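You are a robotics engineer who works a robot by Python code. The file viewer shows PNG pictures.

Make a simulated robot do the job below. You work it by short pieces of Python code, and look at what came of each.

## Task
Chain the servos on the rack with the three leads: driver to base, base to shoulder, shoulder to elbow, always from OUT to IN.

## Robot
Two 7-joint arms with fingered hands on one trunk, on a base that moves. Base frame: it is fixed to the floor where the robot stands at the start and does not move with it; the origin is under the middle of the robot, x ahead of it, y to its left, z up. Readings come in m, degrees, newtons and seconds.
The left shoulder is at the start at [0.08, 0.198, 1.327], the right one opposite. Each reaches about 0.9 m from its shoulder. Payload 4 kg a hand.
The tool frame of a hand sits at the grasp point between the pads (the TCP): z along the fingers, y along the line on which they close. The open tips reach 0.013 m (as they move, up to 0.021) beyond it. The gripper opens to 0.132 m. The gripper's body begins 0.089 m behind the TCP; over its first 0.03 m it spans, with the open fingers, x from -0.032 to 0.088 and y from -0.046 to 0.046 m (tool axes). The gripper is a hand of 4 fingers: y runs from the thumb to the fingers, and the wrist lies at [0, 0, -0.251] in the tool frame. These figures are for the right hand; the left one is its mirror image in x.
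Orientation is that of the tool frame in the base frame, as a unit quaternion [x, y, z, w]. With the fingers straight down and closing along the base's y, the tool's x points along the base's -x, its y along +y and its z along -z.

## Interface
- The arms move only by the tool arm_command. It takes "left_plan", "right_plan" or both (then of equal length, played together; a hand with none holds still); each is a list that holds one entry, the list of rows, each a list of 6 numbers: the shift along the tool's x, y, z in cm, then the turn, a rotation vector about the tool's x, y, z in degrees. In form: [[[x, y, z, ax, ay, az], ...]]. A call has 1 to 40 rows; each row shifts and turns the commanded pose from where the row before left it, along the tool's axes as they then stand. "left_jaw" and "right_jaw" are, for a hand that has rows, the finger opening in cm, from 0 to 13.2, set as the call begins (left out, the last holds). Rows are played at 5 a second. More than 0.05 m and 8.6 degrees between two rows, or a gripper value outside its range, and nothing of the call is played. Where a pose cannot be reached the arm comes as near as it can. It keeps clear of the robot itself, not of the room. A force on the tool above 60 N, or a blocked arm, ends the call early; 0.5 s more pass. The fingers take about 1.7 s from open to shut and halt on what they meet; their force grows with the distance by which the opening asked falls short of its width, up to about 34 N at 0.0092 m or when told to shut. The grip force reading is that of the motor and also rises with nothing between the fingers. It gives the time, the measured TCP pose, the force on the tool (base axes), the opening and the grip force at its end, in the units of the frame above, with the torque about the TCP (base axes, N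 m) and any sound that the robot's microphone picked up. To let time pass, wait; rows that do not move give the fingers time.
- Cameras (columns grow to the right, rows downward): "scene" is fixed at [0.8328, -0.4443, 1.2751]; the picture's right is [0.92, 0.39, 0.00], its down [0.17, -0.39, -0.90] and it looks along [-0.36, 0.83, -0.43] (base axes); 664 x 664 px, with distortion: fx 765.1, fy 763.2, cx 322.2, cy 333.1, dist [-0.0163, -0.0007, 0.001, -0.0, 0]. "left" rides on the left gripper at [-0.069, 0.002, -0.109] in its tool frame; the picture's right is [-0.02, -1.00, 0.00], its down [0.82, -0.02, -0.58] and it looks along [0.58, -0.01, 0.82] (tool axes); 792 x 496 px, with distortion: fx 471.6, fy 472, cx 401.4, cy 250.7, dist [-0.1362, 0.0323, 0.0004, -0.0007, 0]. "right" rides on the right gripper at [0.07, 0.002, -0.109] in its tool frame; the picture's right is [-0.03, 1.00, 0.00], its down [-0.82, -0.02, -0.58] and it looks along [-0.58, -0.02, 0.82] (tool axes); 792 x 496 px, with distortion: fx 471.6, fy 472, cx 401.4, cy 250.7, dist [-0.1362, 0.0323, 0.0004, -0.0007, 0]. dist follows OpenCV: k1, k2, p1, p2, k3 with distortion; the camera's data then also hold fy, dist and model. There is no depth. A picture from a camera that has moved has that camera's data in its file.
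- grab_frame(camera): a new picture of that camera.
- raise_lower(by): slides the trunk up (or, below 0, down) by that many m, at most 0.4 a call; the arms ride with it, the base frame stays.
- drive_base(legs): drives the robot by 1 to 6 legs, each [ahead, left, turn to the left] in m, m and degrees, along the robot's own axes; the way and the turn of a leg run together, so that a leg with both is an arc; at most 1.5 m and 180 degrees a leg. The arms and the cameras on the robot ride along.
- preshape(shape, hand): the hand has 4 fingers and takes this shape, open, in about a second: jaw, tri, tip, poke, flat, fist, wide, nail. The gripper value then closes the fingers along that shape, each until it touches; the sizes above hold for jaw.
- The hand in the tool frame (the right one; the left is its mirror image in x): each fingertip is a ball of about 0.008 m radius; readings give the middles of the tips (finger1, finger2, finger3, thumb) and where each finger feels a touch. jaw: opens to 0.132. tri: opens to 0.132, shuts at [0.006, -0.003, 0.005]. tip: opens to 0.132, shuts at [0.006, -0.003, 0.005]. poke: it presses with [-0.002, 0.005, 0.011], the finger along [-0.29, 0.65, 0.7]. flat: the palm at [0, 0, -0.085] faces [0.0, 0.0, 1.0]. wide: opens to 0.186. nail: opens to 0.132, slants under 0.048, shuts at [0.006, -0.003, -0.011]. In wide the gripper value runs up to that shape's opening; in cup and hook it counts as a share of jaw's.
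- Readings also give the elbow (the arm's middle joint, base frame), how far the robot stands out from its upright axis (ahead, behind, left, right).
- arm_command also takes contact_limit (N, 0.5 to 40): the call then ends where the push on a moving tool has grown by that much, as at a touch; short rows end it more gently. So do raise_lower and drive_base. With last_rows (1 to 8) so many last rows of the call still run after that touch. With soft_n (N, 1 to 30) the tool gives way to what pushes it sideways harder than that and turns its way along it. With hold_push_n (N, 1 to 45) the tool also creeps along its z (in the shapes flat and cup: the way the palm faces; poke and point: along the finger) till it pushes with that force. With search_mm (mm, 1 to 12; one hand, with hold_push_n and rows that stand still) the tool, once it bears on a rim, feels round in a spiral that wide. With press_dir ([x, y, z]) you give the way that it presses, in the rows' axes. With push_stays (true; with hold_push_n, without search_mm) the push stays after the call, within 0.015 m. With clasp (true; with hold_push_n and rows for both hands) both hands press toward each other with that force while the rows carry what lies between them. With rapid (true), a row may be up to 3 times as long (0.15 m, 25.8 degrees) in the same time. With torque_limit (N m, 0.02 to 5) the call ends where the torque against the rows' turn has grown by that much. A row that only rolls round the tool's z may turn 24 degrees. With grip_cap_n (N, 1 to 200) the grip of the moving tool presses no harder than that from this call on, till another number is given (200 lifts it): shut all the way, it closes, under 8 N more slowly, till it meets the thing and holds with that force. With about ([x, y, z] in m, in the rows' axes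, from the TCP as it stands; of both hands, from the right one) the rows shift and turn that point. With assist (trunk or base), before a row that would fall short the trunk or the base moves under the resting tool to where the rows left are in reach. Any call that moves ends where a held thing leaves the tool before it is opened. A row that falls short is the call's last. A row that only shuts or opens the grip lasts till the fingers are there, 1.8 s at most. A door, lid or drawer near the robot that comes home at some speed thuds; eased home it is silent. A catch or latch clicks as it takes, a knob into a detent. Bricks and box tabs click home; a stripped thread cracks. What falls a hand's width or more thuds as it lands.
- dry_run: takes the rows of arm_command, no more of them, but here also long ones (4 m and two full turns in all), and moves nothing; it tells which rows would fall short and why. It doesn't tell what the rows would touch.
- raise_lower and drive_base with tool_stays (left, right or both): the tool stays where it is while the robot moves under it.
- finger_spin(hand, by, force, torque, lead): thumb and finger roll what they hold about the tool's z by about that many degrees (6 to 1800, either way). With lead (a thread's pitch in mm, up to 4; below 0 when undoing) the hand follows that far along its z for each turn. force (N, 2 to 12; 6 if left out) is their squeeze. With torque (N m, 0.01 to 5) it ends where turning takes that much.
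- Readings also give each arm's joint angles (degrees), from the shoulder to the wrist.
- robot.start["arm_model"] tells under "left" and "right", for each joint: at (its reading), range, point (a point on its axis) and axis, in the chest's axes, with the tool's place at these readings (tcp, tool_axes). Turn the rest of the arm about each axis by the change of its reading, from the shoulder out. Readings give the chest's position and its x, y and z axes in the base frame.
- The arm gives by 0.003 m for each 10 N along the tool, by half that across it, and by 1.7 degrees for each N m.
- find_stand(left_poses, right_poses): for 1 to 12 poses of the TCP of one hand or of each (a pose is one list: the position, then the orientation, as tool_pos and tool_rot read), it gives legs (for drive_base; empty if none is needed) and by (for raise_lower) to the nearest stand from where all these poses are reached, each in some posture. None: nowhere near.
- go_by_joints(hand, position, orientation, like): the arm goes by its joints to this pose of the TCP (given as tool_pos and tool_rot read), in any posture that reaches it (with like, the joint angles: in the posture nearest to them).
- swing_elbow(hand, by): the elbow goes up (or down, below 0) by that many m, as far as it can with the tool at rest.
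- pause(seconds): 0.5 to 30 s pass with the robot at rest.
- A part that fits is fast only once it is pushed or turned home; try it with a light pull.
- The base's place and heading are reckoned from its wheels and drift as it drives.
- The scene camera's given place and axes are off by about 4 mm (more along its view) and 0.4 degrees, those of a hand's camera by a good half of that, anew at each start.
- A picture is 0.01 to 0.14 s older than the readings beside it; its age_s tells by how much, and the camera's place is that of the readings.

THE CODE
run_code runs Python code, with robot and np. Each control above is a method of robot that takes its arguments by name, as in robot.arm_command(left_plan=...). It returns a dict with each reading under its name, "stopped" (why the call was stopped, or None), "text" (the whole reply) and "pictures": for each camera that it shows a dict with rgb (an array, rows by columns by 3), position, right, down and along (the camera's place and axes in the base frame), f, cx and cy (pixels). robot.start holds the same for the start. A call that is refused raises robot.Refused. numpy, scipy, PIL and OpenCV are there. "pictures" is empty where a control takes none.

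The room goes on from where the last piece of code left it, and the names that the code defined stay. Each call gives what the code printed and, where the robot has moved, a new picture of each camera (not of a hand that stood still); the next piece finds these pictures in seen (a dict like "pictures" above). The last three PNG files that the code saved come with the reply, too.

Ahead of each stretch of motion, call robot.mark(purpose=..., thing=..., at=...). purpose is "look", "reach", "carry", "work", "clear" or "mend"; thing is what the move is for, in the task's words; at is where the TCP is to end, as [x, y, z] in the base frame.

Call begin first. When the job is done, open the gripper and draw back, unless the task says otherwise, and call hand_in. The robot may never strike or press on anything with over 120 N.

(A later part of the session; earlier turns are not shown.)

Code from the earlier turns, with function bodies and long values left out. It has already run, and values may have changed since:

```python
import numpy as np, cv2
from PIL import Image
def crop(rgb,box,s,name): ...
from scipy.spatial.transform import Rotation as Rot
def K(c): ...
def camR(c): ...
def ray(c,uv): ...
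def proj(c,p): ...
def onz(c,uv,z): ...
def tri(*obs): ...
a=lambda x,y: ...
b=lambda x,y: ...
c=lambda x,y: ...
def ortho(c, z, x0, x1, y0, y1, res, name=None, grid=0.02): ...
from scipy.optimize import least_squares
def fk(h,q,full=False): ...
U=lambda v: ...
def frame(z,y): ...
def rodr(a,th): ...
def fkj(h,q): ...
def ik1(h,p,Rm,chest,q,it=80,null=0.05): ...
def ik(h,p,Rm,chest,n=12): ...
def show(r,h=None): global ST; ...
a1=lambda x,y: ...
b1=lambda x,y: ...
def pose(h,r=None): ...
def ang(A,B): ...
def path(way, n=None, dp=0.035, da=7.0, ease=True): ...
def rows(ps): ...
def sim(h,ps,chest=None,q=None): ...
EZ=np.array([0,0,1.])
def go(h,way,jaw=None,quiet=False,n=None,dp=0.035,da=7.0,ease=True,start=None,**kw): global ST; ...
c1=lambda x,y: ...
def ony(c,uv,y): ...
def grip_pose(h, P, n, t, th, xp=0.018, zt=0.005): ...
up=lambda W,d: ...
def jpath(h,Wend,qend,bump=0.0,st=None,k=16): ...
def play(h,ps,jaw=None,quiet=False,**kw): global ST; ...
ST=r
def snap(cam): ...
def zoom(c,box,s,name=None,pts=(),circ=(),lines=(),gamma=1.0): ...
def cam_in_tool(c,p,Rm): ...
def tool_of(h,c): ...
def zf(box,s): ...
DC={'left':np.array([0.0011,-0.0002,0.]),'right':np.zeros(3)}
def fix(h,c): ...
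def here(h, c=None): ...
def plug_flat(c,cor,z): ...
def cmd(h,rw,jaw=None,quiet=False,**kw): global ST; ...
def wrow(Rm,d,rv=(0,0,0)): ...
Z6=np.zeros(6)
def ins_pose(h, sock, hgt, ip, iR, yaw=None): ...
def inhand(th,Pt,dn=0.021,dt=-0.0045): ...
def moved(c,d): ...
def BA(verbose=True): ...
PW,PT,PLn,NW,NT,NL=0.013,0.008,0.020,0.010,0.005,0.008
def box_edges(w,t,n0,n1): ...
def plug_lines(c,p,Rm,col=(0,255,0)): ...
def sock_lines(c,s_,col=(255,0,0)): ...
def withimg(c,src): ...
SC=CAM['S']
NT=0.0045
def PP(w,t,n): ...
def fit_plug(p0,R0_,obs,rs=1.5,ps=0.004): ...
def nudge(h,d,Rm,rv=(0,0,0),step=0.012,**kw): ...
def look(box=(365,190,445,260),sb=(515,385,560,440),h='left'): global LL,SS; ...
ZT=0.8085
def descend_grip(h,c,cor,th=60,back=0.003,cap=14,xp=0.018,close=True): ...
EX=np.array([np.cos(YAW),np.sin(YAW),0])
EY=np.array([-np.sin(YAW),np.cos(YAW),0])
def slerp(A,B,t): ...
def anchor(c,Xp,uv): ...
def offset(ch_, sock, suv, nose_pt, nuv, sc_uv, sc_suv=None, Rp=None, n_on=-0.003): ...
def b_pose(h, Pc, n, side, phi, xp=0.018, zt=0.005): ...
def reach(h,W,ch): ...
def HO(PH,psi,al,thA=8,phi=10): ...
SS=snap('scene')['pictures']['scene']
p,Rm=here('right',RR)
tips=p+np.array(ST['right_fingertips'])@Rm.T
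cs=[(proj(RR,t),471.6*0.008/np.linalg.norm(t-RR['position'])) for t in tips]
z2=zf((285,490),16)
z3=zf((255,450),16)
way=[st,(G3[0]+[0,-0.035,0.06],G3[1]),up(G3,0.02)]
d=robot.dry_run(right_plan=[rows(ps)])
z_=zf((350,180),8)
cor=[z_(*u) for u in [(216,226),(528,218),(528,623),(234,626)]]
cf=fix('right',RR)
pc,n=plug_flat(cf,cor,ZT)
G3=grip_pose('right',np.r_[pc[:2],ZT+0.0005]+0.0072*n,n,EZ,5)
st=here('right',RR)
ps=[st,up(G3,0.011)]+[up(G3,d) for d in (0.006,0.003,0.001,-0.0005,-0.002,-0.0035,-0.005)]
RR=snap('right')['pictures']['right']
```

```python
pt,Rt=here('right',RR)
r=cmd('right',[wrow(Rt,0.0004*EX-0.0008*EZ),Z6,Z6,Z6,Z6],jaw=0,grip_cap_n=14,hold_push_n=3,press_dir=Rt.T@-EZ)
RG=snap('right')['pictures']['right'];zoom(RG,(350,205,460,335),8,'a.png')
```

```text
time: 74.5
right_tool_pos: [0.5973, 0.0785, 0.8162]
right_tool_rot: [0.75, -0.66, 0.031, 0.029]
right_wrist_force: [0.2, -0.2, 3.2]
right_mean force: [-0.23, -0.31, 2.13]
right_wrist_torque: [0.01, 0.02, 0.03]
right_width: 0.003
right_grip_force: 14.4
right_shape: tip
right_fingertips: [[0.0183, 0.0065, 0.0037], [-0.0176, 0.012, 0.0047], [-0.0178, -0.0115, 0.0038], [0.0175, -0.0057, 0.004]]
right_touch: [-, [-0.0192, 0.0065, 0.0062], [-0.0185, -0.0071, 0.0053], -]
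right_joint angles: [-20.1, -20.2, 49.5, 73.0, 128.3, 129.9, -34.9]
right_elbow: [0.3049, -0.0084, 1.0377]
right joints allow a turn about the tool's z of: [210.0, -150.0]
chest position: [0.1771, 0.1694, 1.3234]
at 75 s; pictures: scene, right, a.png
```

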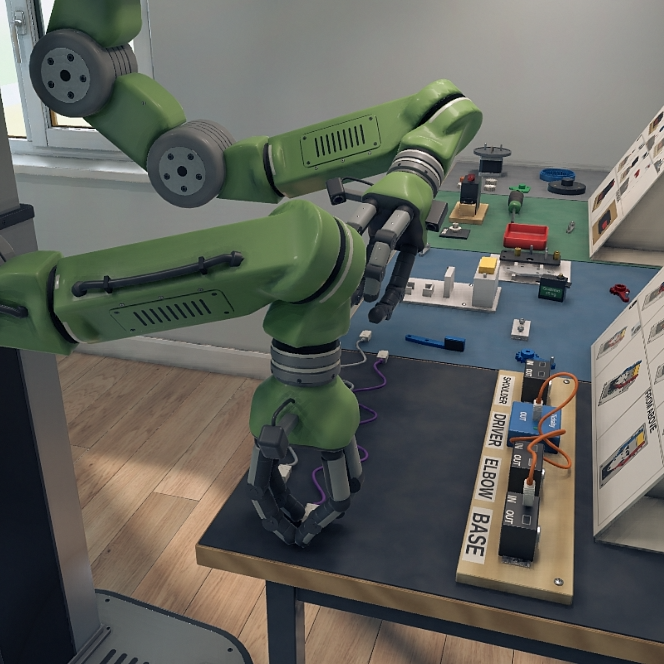

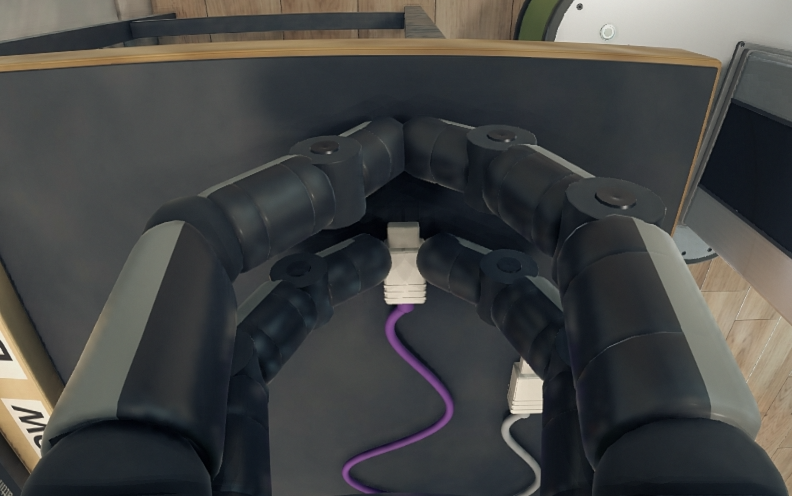

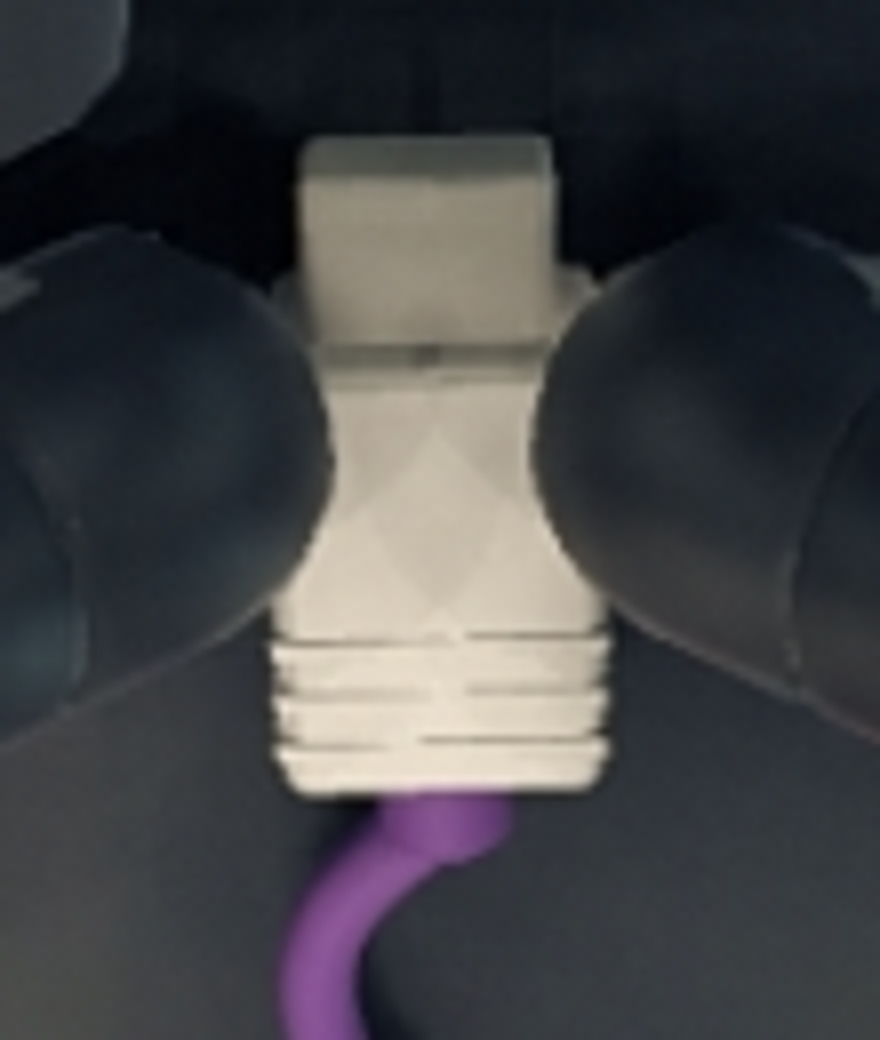

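```python
PH=np.array([0.612,0.125,0.895]);nH,tH,sH=HO(PH,0,35)
AH=grip_pose('right',PH+0.0045*tH,nH,tH,5)
st=here('right',RG)
way=[st,up(st,0.012),(st[0]+[0.002,0.004,0.035],slerp(st[1],AH[1],0.15)),AH]
ps=path(way,dp=0.015,da=6);print(len(ps));print(sim('right',ps).round(0)[::2])
d=robot.dry_run(right_plan=[rows(ps)]);print(d['text'])
if 'every row' in d['text']:
    robot.mark(purpose='carry',thing='purple lead plug to the left hand',at=list(map(float,AH[0])))
    r=play('right',ps)
    RR=snap('right')['pictures']['right'];LL=snap('left')['pictures']['left']
    zoom(RR,(350,205,460,335),8,'a.png');Image.fromarray(LL['rgb']).save('b.png')
```

```text
10
[[-21. -20.  50.  72. 129. 129. -34.   0.]
 [-20. -22.  54.  71. 128. 132. -36.   0.]
 [-15. -22.  57.  74. 134. 137. -42.   0.]
 [ -8. -21.  54.  77. 144. 140. -47.   0.]
 [ -2. -17.  49.  78. 154. 142. -49.   0.]]
every row is in reach
right fingertips at the last pose, as now bent (base frame): [[0.609, 0.09, 0.882], [0.6, 0.12, 0.899], [0.623, 0.123, 0.9], [0.62, 0.091, 0.882]]
time: 77.4
right_tool_pos: [0.613, 0.1051, 0.8948]
right_tool_rot: [0.72, -0.645, -0.188, -0.171]
right_wrist_force: [-0.4, -0.7, 0.6]
right_wrist_torque: [0.0, 0.03, 0.04]
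right_width: 0.003
right_grip_force: 14.2
right_shape: tip
right_fingertips: [[0.0183, 0.0065, 0.0037], [-0.0176, 0.012, 0.0047], [-0.0178, -0.0115, 0.0038], [0.0175, -0.0057, 0.004]]
right_touch: [-, [-0.0178, 0.0064, 0.006], [-0.0173, -0.0069, 0.0065], -]
right_joint angles: [-1.0, -18.7, 52.3, 76.3, 156.7, 140.9, -49.0]
right_elbow: [0.3251, -0.0265, 1.0438]
right joints allow a turn about the tool's z of: [230.0, -120.0]
chest position: [0.1773, 0.1691, 1.3234]
stopped: None err mm [-1.1  0.7  0.8] deg 0.64
at 77 s; pictures: scene, right, a.png, b.png
```

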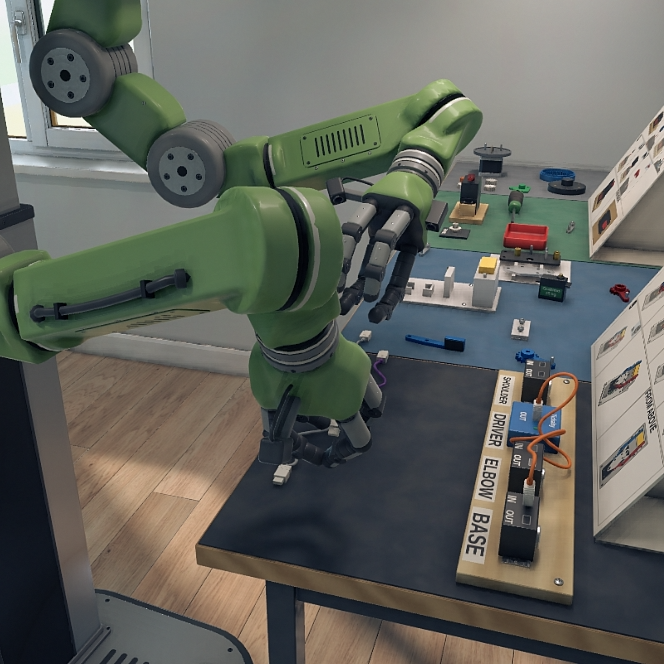

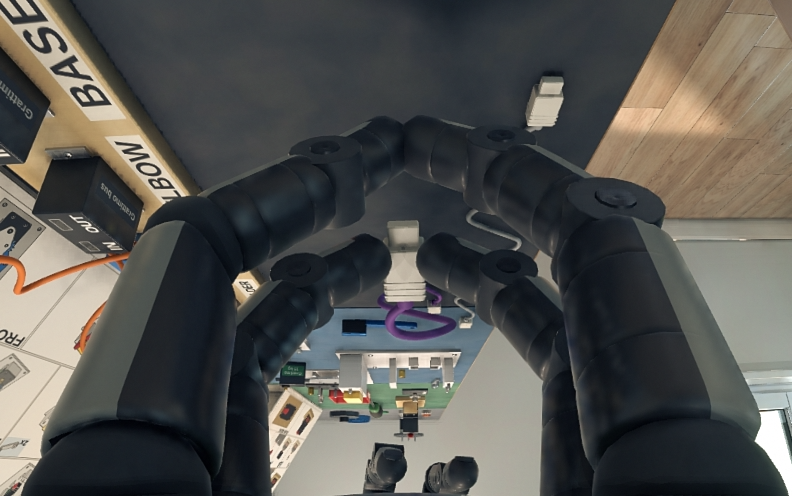

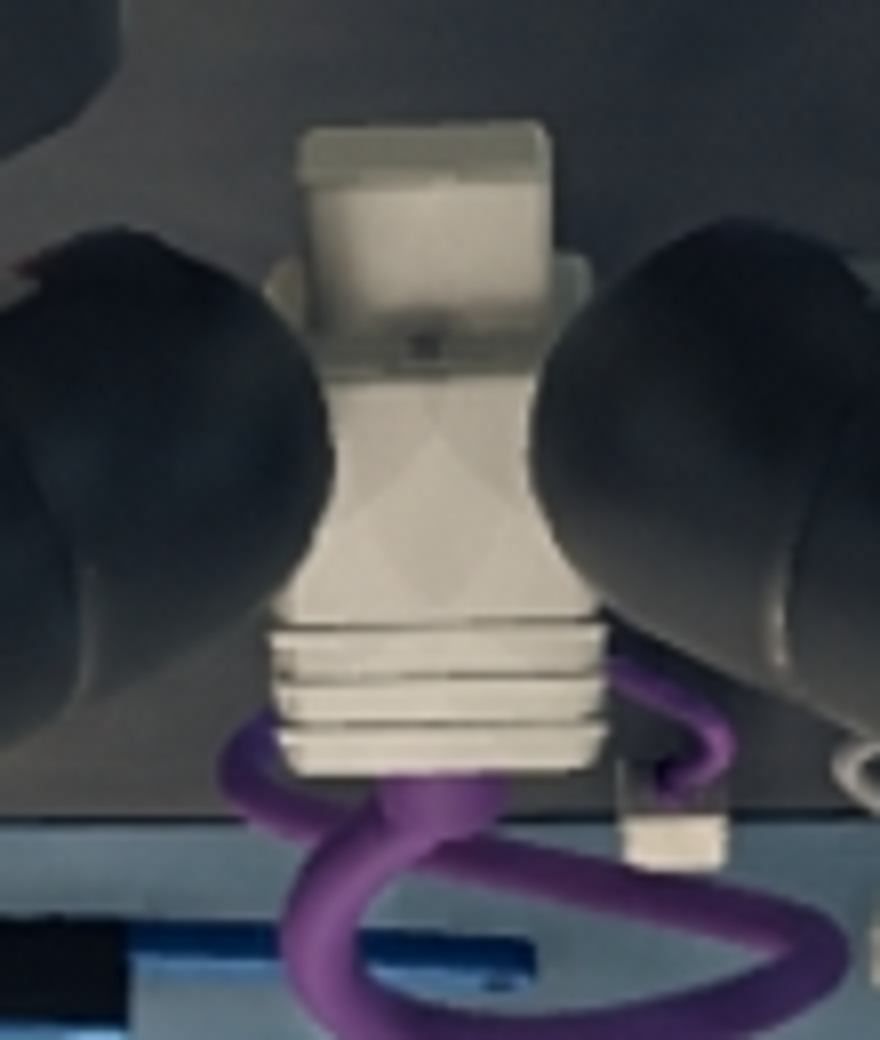

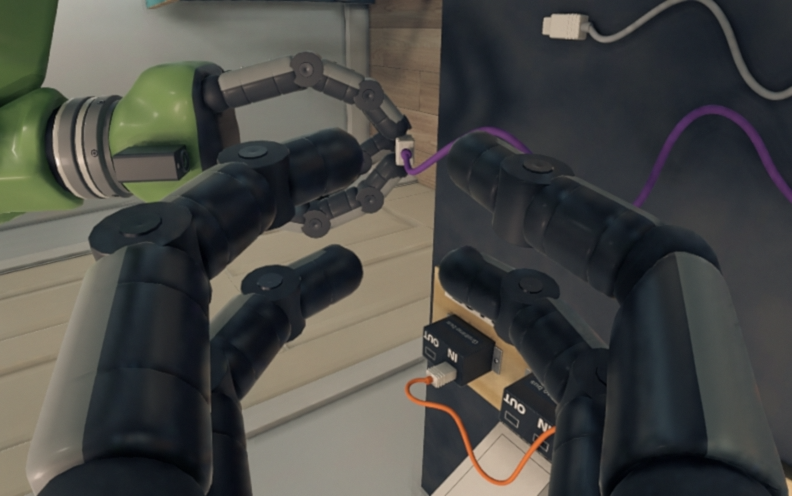

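```python
cr=fix('right',RR);pA,RA=here('right',RR)
def a_inhand(th,Pt=(-0.0177,0.0002,0.0045),dn=0.011,dt=-0.0045):
    th=np.radians(th);n=np.array([np.cos(th),0,np.sin(th)]);t=np.array([np.sin(th),0,-np.cos(th)])
    return np.array(Pt)+dn*n+dt*t,np.array([np.cross(t,n),t,n]).T
ipA,iRA=a_inhand(5)
z_=zf((350,205),8)
def fitA(c,pA,RA,rowsv,colsv,rs=6):
    # midpoints of: nose tip lower edge, nose tip upper edge, body front upper edge, body rear upper edge
    pts=[PP(0,-NT/2+.0002,-.0002),PP(0,NT/2,0),PP(0,PT/2,-NL),PP(0,PT/2-.0002,-NL-PLn+.0002)]
    obs=[(c,p_,z_(u,v)) for p_,u,v in zip(pts,colsv,rowsv)]
    p0=pA+RA@ipA;R0_=RA@iRA;piv=pA+RA@np.array([-0.0177,0.0002,0.0045])
    def un(x):
        Rr=Rot.from_rotvec(R0_@np.array([x[3],x[4],0])).as_matrix();return piv+Rr@(p0-piv)+R0_@x[:3],Rr@R0_
    def f(x):
        p,Rm=un(x);return np.r_[np.concatenate([(proj(c_,p+Rm@pt_)-uv)/0.4 for c_,pt_,uv in obs]),x[0]/0.002,x[1]/0.0005,x[2]/0.002,np.degrees(x[3:])/rs]
    s_=least_squares(f,np.zeros(5),x_scale=[1e-3]*3+[1e-2]*2);print('shift w,t,n',(s_.x[:3]*1e3).round(2),'rot about w,t',np.degrees(s_.x[3:]).round(2),(s_.fun[:8]*.4).round(1))
    return un(s_.x)
pg,Rg=here('right',RG)
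_=fitA(fix('right',RG),pg,Rg,[135,178,372,797],[426,427,434,450])
pp,Rp=fitA(cr,pA,RA,[124,180,370,775],[424,425,433,447])
print(pp,Rp)
zoom(LL,(340,100,480,200),8,'a.png',lines=plug_lines(LL,pp,Rp),gamma=0.7)
zoom(RR,(350,205,470,350),7,'b.png',lines=plug_lines(cr,pp,Rp),gamma=0.7)
for nm_,u,v in [('kink',(412,172),(389,322)),('near',(490,130),(453,325))]:
    q_,e=tri((LL,u),(cr,v));print(nm_,q_,e,'plug frame mm',(Rp.T@(q_-pp)*1e3).round(1))
```

```text
shift w,t,n [ 0.05 -0.49 -2.06] rot about w,t [0.06 0.76] [ 0.1 -0.9 -0.1 -0.4 -0.   1.3  0.   0.1]
shift w,t,n [ 0.11 -0.29 -1.71] rot about w,t [-4.01  0.65] [ 0.1 -0.4 -0.  -0.6 -0.1  1.1  0.  -0.1]
[0.6108 0.1169 0.8892] [[ 0.993   0.0534  0.1055]
 [ 0.118  -0.5028 -0.8563]
 [ 0.0073  0.8628 -0.5055]]
kink [0.6137 0.1545 0.9095] [np.float64(1.3), np.float64(1.3)] plug frame mm [  7.5  -1.3 -42.1]
near [0.5827 0.1922 0.8987] [np.float64(1.0), np.float64(1.0)] plug frame mm [-18.9 -31.1 -72.3]
at 77 s; pictures: a.png, b.png
```

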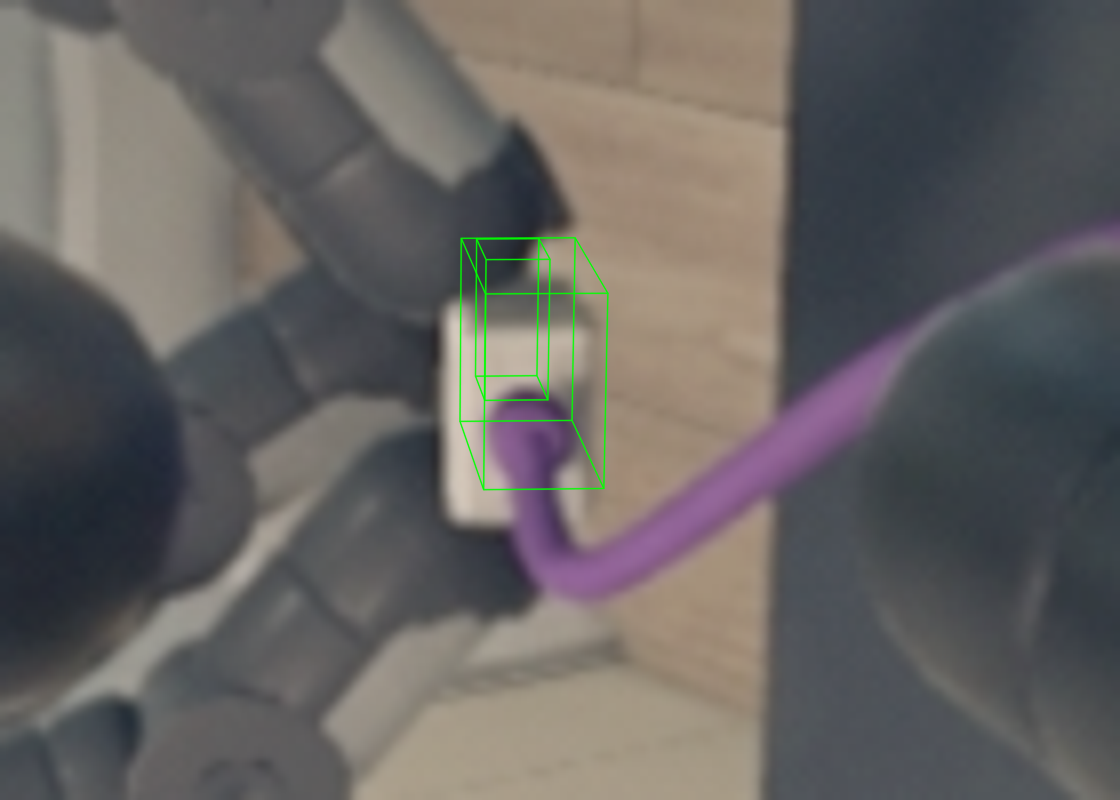

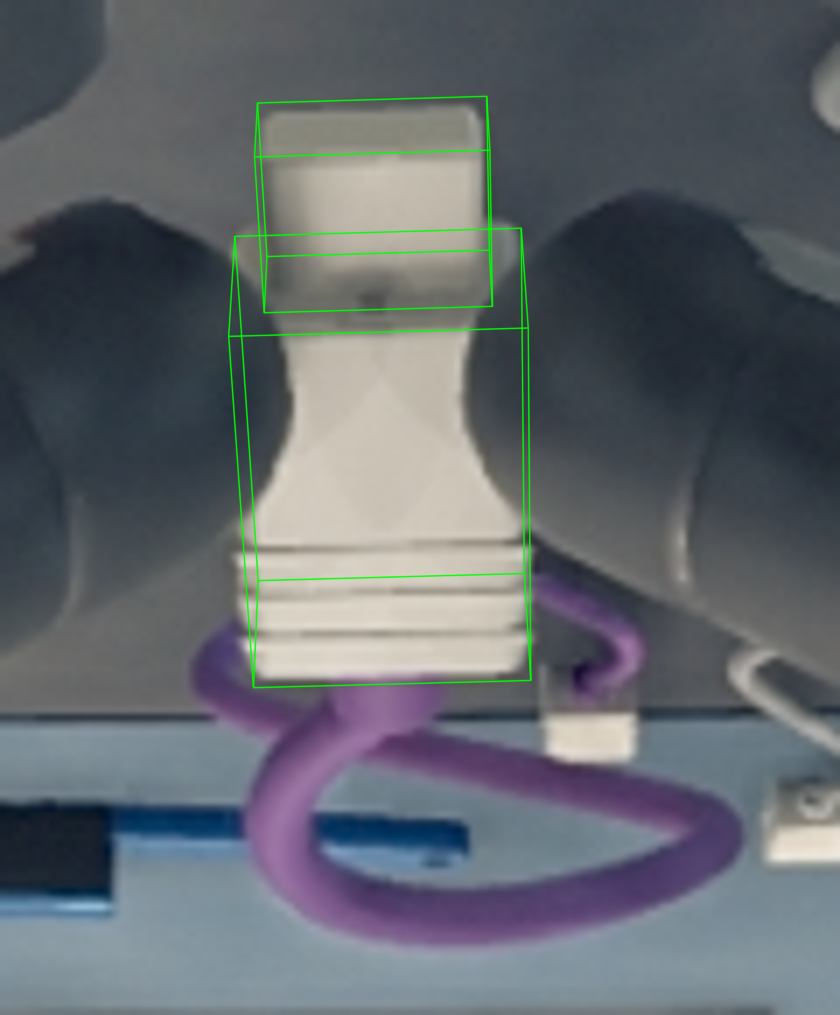

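```python
ppL=pp-0.0014*LL['right']+0.00185*LL['down']
wv,tv,nv=Rp.T
BH=b_pose('left',ppL-0.0235*nv,nv,-wv,10)
sh=lambda W,d:(W[0]+d,W[1])
st=here('left',LL)
way=[st,sh(BH,-0.042*wv-0.06*nv),sh(BH,-0.036*wv-0.022*nv),sh(BH,-0.018*wv-0.014*nv),sh(BH,-0.013*nv)]
ps=path(way,dp=0.016);print(len(ps));print(sim('left',ps).round(0)[::3])
d=robot.dry_run(left_plan=[rows(ps)]);print(d['text'])
print(robot.dry_run(left_plan=[rows(ps+[BH])])['text'])
if 'every row' in d['text']:
    robot.mark(purpose='reach',thing='purple lead plug in the right hand',at=list(map(float,BH[0])))
    r=play('left',ps,jaw=1.6)
    RR=snap('right')['pictures']['right'];LL=snap('left')['pictures']['left']
    zoom(RR,(330,205,490,400),6,'a.png',gamma=0.7);zoom(LL,(330,160,480,320),7,'b.png',gamma=0.7)
```

```text
12
[[  13.  -31.   77.   57.  117. -147.  -24.    0.]
 [  11.  -37.   71.   67.  115. -142.  -28.    0.]
 [   6.  -35.   58.   76.  109. -131.  -34.    0.]
 [   1.  -26.   51.   73.  103. -122.  -39.    0.]]
every row is in reach
left fingertips at the last pose, as now bent (base frame): [[0.574, 0.138, 0.927], [0.61, 0.137, 0.925], [0.608, 0.156, 0.892], [0.572, 0.157, 0.895]]
every row is in reach
left fingertips at the last pose, as now bent (base frame): [[0.575, 0.127, 0.92], [0.611, 0.126, 0.918], [0.609, 0.145, 0.886], [0.573, 0.146, 0.889]]
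time: 80.1
left_tool_pos: [0.5906, 0.1521, 0.9121]
left_tool_rot: [0.867, 0.006, -0.042, 0.497]
left_wrist_force: [-0.7, -0.4, -0.5]
left_wrist_torque: [0.01, 0.06, 0.01]
left_width: 0.016
left_grip_force: 0.0
left_shape: tip
left_fingertips: [[-0.0183, 0.0147, 0.0052], [0.0175, 0.016, 0.0054], [0.018, -0.0157, 0.0046], [-0.018, -0.0153, 0.005]]
left_joint angles: [0.0, -20.3, 45.2, 74.0, 102.6, -122.0, -37.3]
left_elbow: [0.3009, 0.367, 1.0282]
left joints allow a turn about the tool's z of: [140.0, -230.0]
chest position: [0.1773, 0.1689, 1.3234]
stopped: None err mm [-0.4 -1.  -1.1] deg 0.26
at 80 s; pictures: scene, left, a.png, b.png
```

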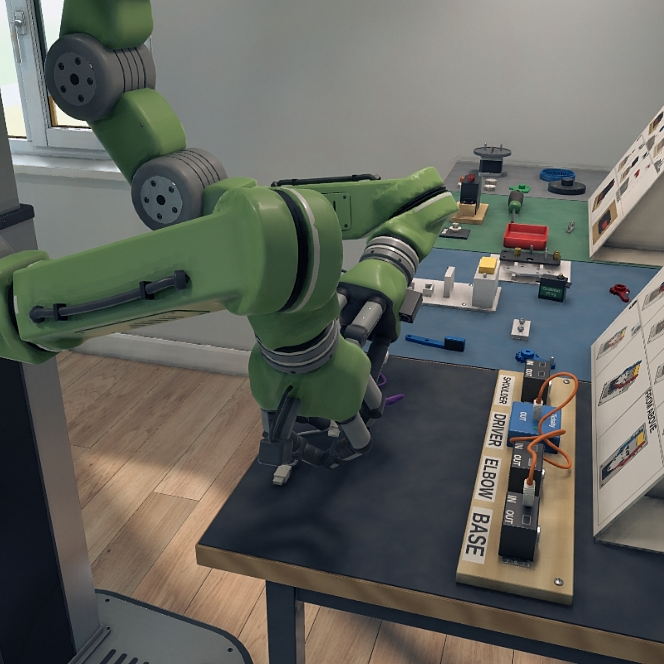

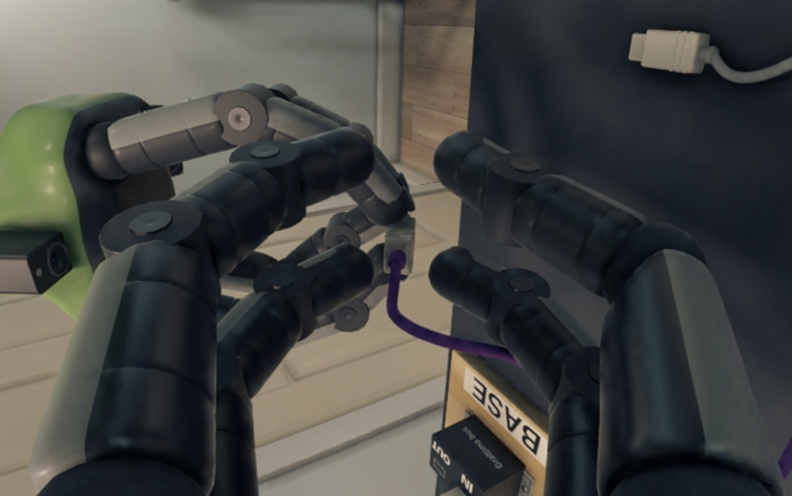

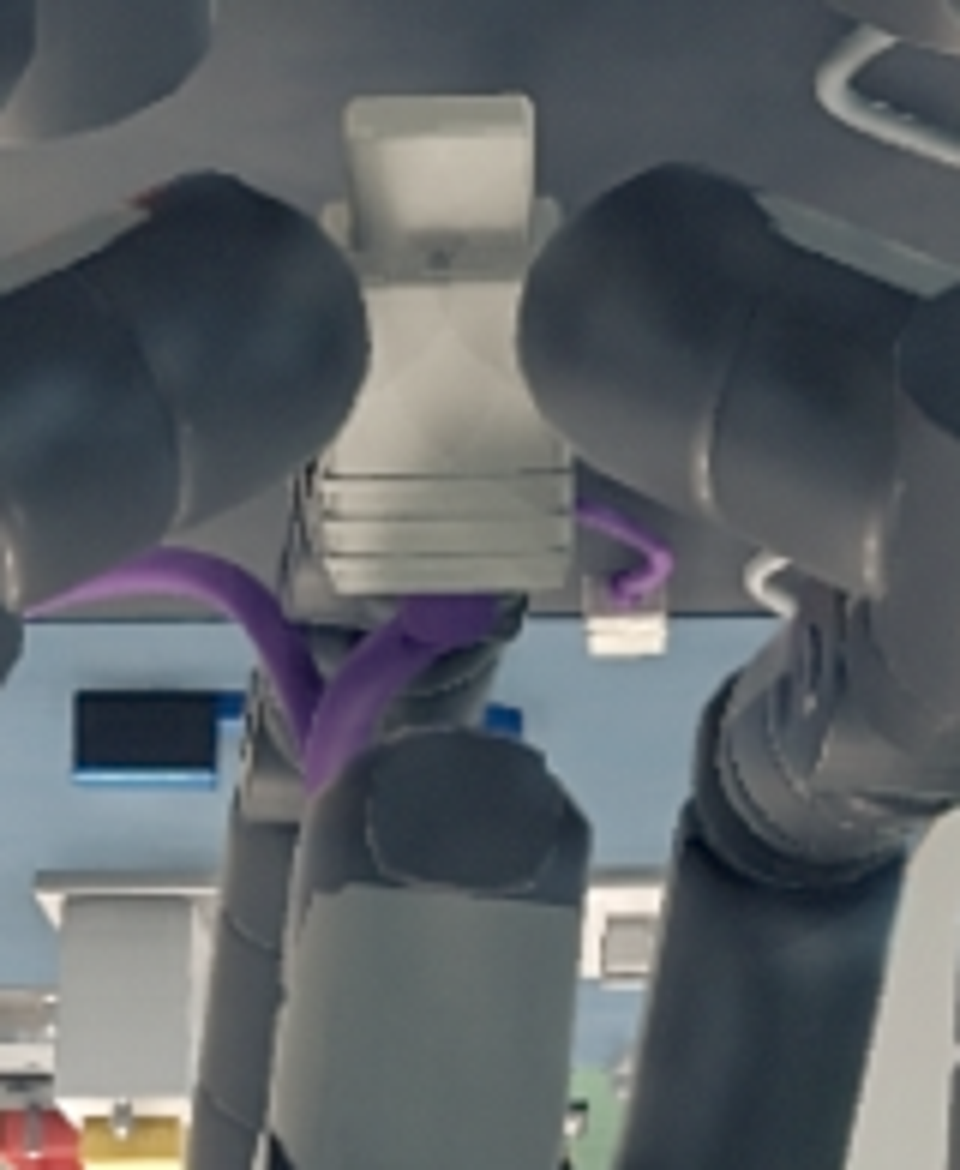

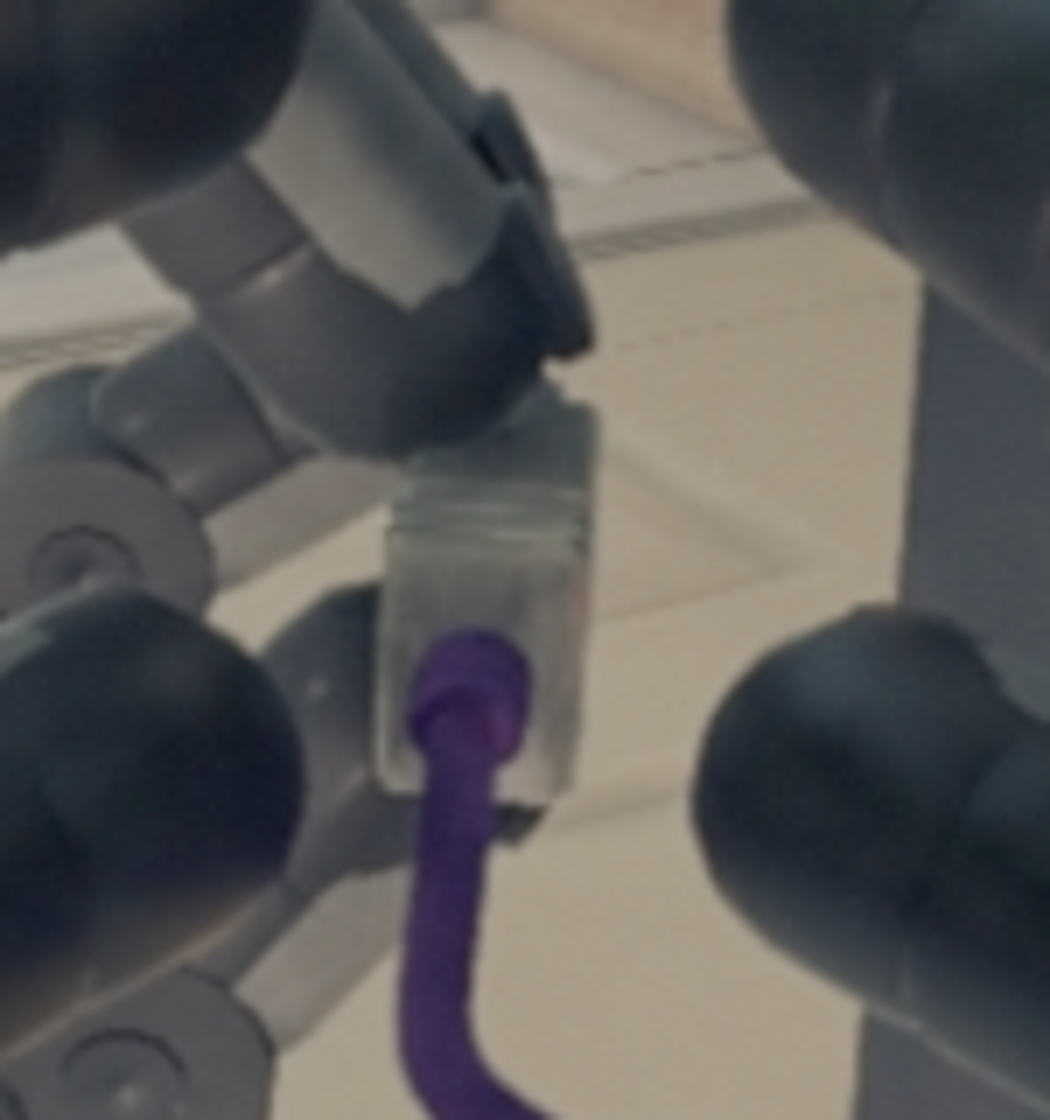

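```python
pB,RB=here('left',LL);Pb=pB+RB@[0.0178,0.0,0.005]
zl=zf((330,160),7)
def on_plane(c,uv,p0,nn):
    o,d=ray(c,uv);return o+d*((p0-o)@nn)/(d@nn)
# rear face corners seen by the left camera
cn=[zl(*u) for u in [(384,545),(592,552),(575,803),(377,795)]]
for dw in (-0.001,0,0.001):
    rc=on_plane(LL,np.mean(cn,0),Pb+dw*wv,wv);print(dw,'rear centre rel P (w,t,n) mm',(Rp.T@(rc-Pb)*1e3).round(1))
rc=on_plane(LL,np.mean(cn,0),Pb,wv);C4=np.array([on_plane(LL,u,rc,nv) for u in cn]);print((C4-rc)@Rp*1e3)
cr=fix('right',RR);zr=zf((330,205),6)
tips=pB+np.array(ST['left_fingertips'])@RB.T
print('left tips in plug frame by readings',((tips-pp)@Rp*1e3).round(1))
cs=[(proj(cr,t),471.6*0.008/np.linalg.norm(t-cr['position'])) for t in tips]
zoom(RR,(330,205,490,400),6,'a.png',gamma=0.7,circ=cs,lines=plug_lines(cr,pp,Rp))
```

```text
-0.001 rear centre rel P (w,t,n) mm [-1.   0.4  5.7]
0 rear centre rel P (w,t,n) mm [-0.   0.4  7.8]
0.001 rear centre rel P (w,t,n) mm [1.  0.3 9.8]
[[-6.3015  4.52   -0.    ]
 [-6.1564 -4.7869 -0.    ]
 [ 6.5766 -4.4632 -0.    ]
 [ 6.3437  4.7246 -0.    ]]
left tips in plug frame by readings [[-35.8  16.5 -42.2]
 [ -0.5  17.8 -35.9]
 [  0.1 -13.9 -36.6]
 [-35.5 -13.5 -42.4]]
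at 80 s; pictures: a.png
```

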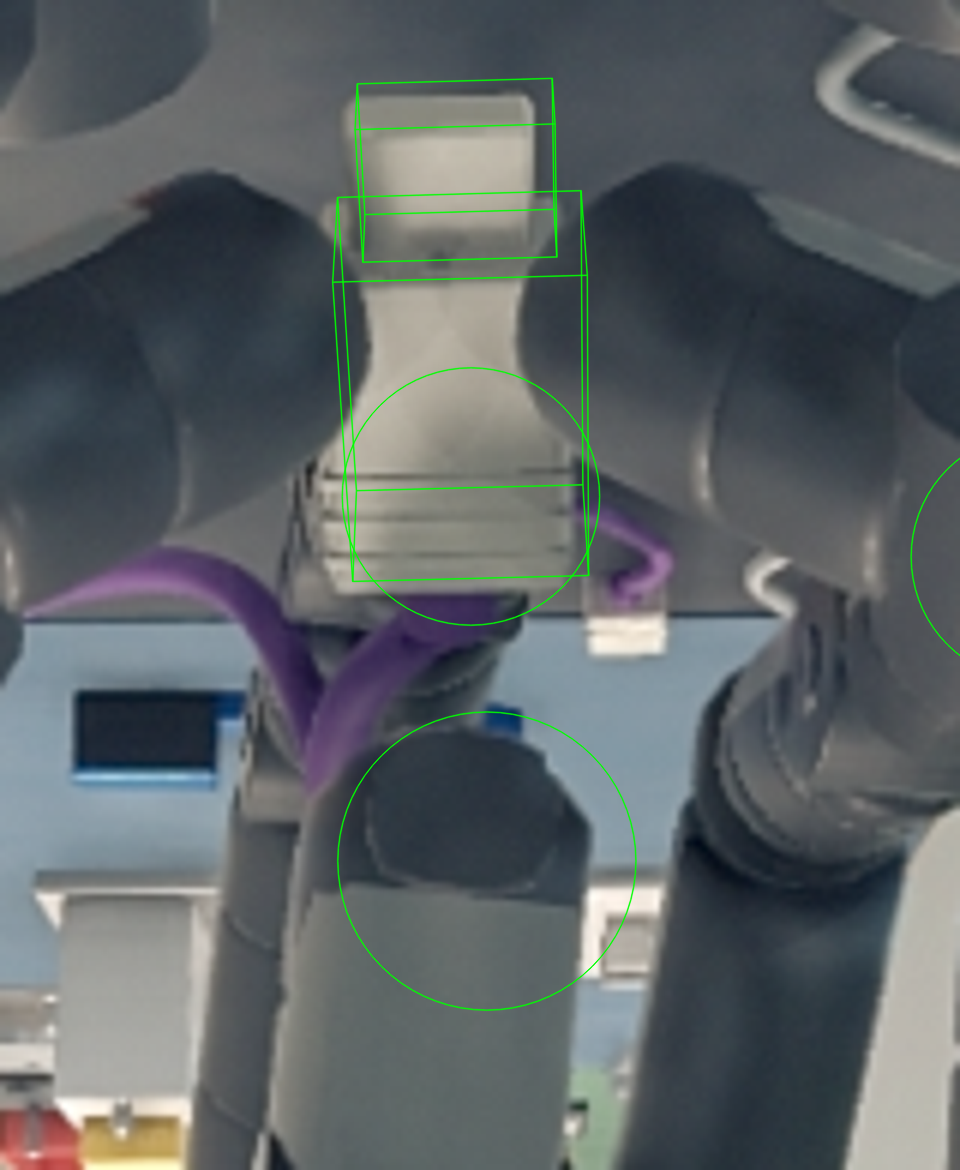

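```python
PT=0.009
d1=-0.0008*wv+0.0006*tv+0.004*nv
r=cmd('left',[wrow(RB,d1),wrow(RB,0.004*nv),wrow(RB,0.0038*nv)],contact_limit=3)
RR=snap('right')['pictures']['right'];LL=snap('left')['pictures']['left']
zoom(RR,(330,205,490,400),6,'a.png',gamma=0.7);zoom(LL,(330,170,480,330),7,'b.png',gamma=0.6)
```

```text
time: 81.0
left_tool_pos: [0.5919, 0.1417, 0.9068]
left_tool_rot: [0.867, 0.005, -0.042, 0.496]
left_wrist_force: [-1.0, 0.9, -0.4]
left_wrist_torque: [-0.01, 0.01, 0.04]
left_width: 0.0155
left_grip_force: 0.1
left_shape: tip
left_fingertips: [[-0.0183, 0.0147, 0.0052], [0.0175, 0.016, 0.0054], [0.018, -0.0157, 0.0046], [-0.018, -0.0153, 0.005]]
left_joint angles: [-1.7, -19.4, 43.9, 73.6, 100.7, -119.2, -38.7]
left_elbow: [0.2987, 0.3649, 1.0254]
left joints allow a turn about the tool's z of: [140.0, -230.0]
chest position: [0.1774, 0.1689, 1.3234]
at 81 s; pictures: scene, left, a.png, b.png
```

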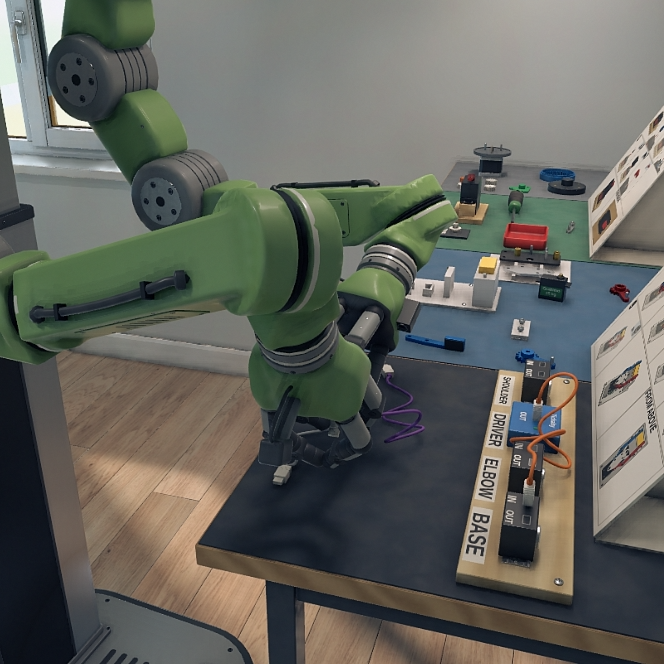

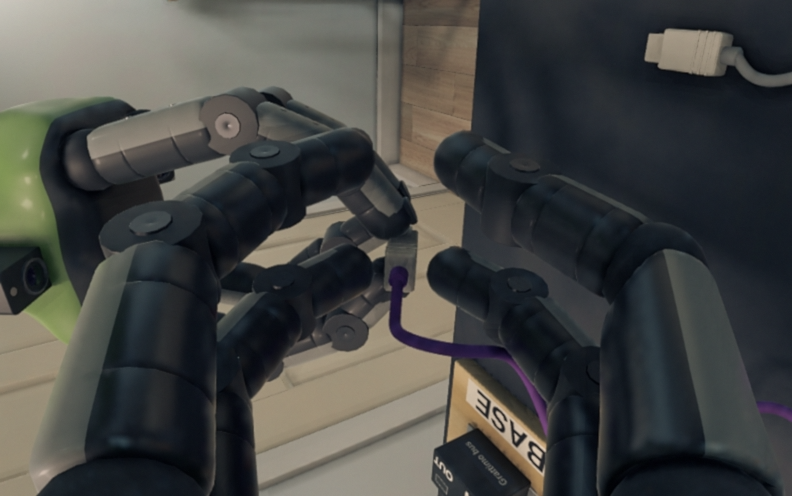

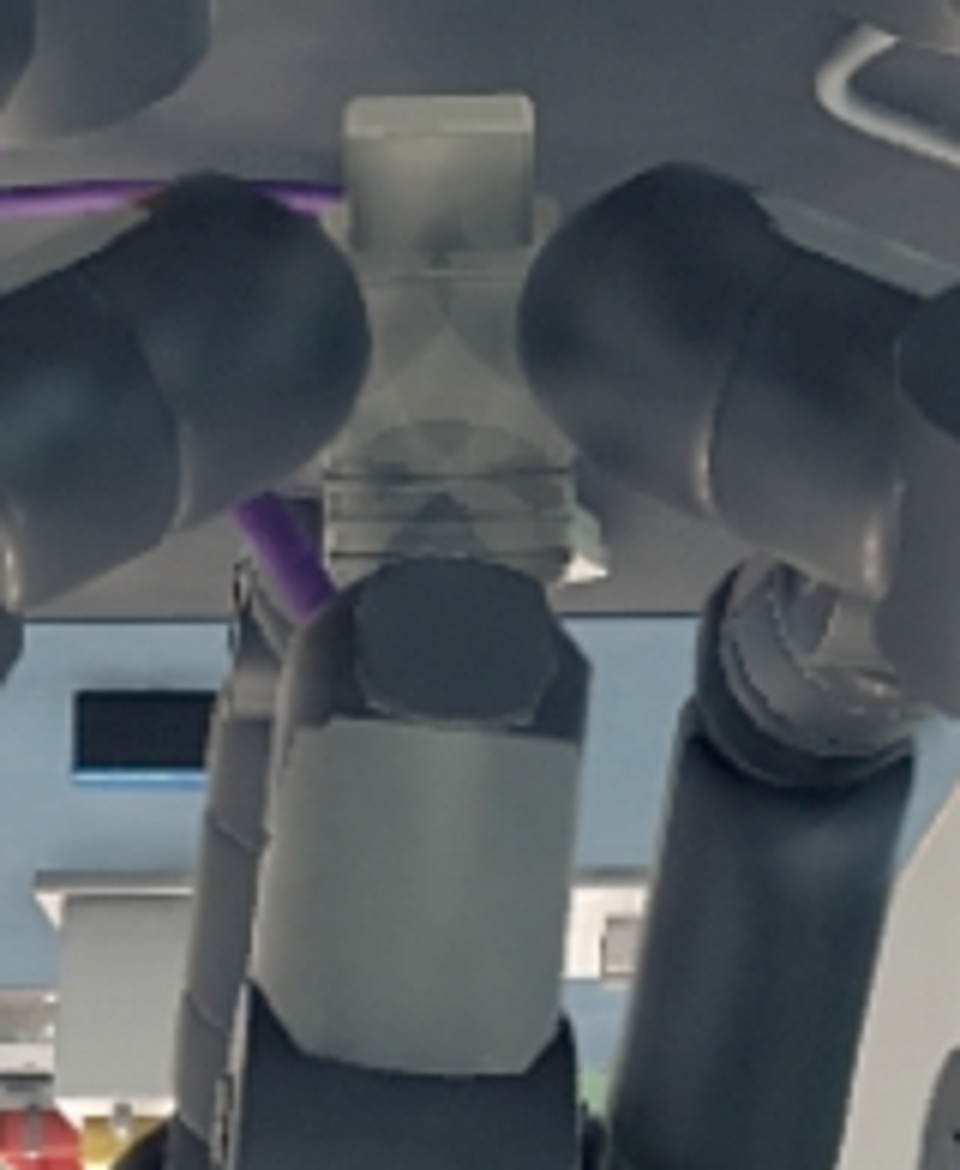

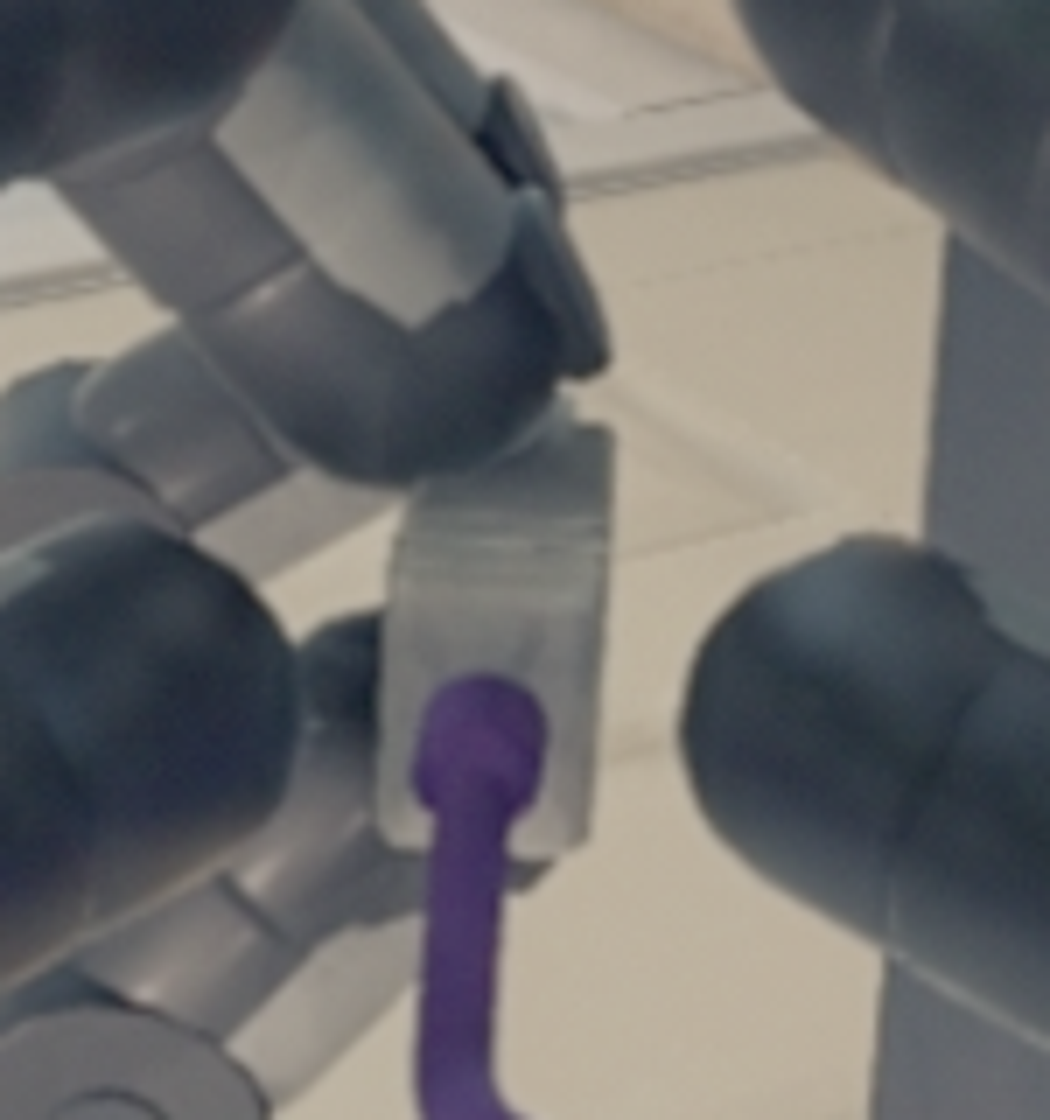

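```python
r=cmd('left',[wrow(RB,0.0026*nv-0.0005*wv),Z6],contact_limit=3,quiet=True);print(r['stopped'])
r=cmd('left',[Z6]*4,jaw=0,grip_cap_n=14,quiet=True);print(r['text'])
RR=snap('right')['pictures']['right'];LL=snap('left')['pictures']['left']
zoom(RR,(330,205,490,400),6,'a.png',gamma=0.7);zoom(LL,(330,170,480,330),7,'b.png',gamma=0.6)
```

```text
None
time: 83.5
left_tool_pos: [0.5919, 0.1381, 0.9056]
left_tool_rot: [0.867, 0.006, -0.042, 0.496]
left_wrist_force: [0.2, -0.5, -0.2]
left_mean force: [0.13, -0.08, -0.23]
left_wrist_torque: [0.03, 0.05, -0.01]
left_width: 0.0003
left_grip_force: 14.0
left_shape: tip
left_fingertips: [[-0.0175, 0.0049, 0.0059], [0.0185, 0.0087, 0.0052], [0.0177, -0.0095, 0.0049], [-0.0179, -0.0042, 0.0063]]
left_touch: [-, [0.0177, 0.0034, 0.0051], [0.0184, -0.0049, 0.0062], -]
left_joint angles: [-2.2, -19.2, 43.6, 73.6, 100.2, -118.4, -39.1]
left_elbow: [0.3012, 0.3663, 1.0247]
right_tool_pos: [0.6129, 0.1024, 0.8938]
right_tool_rot: [0.72, -0.645, -0.188, -0.171]
right_wrist_force: [-0.4, 0.4, -0.2]
right_mean force: [0.0, -0.05, 0.12]
right_wrist_torque: [-0.01, 0.01, 0.01]
right_width: 0.003
right_grip_force: 13.7
right_shape: tip
right_fingertips: [[0.0183, 0.0065, 0.0037], [-0.0176, 0.012, 0.0047], [-0.0178, -0.0115, 0.0038], [0.0175, -0.0057, 0.004]]
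right_touch: [-, [-0.0186, 0.006, 0.0049], [-0.0189, -0.0068, 0.0048], -]
right_joint angles: [-1.0, -18.6, 52.2, 76.3, 156.8, 140.9, -49.0]
right_elbow: [0.3251, -0.0265, 1.0438]
left joints allow a turn about the tool's z of: [140.0, -230.0]
trunk travel left (down, up): [-0.732, 0.108]
robot x, y, heading: [0.173, 0.1706, 0.2]
stands out: [0.512, 0.275, 0.275, 0.275]
chest position: [0.1774, 0.1689, 1.3234]
chest axes: [[1.0, 0.0043, -0.0016], [-0.0043, 1.0, 0.0], [0.0016, 0.0, 1.0]]
at 84 s; pictures: scene, left, a.png, b.png
```

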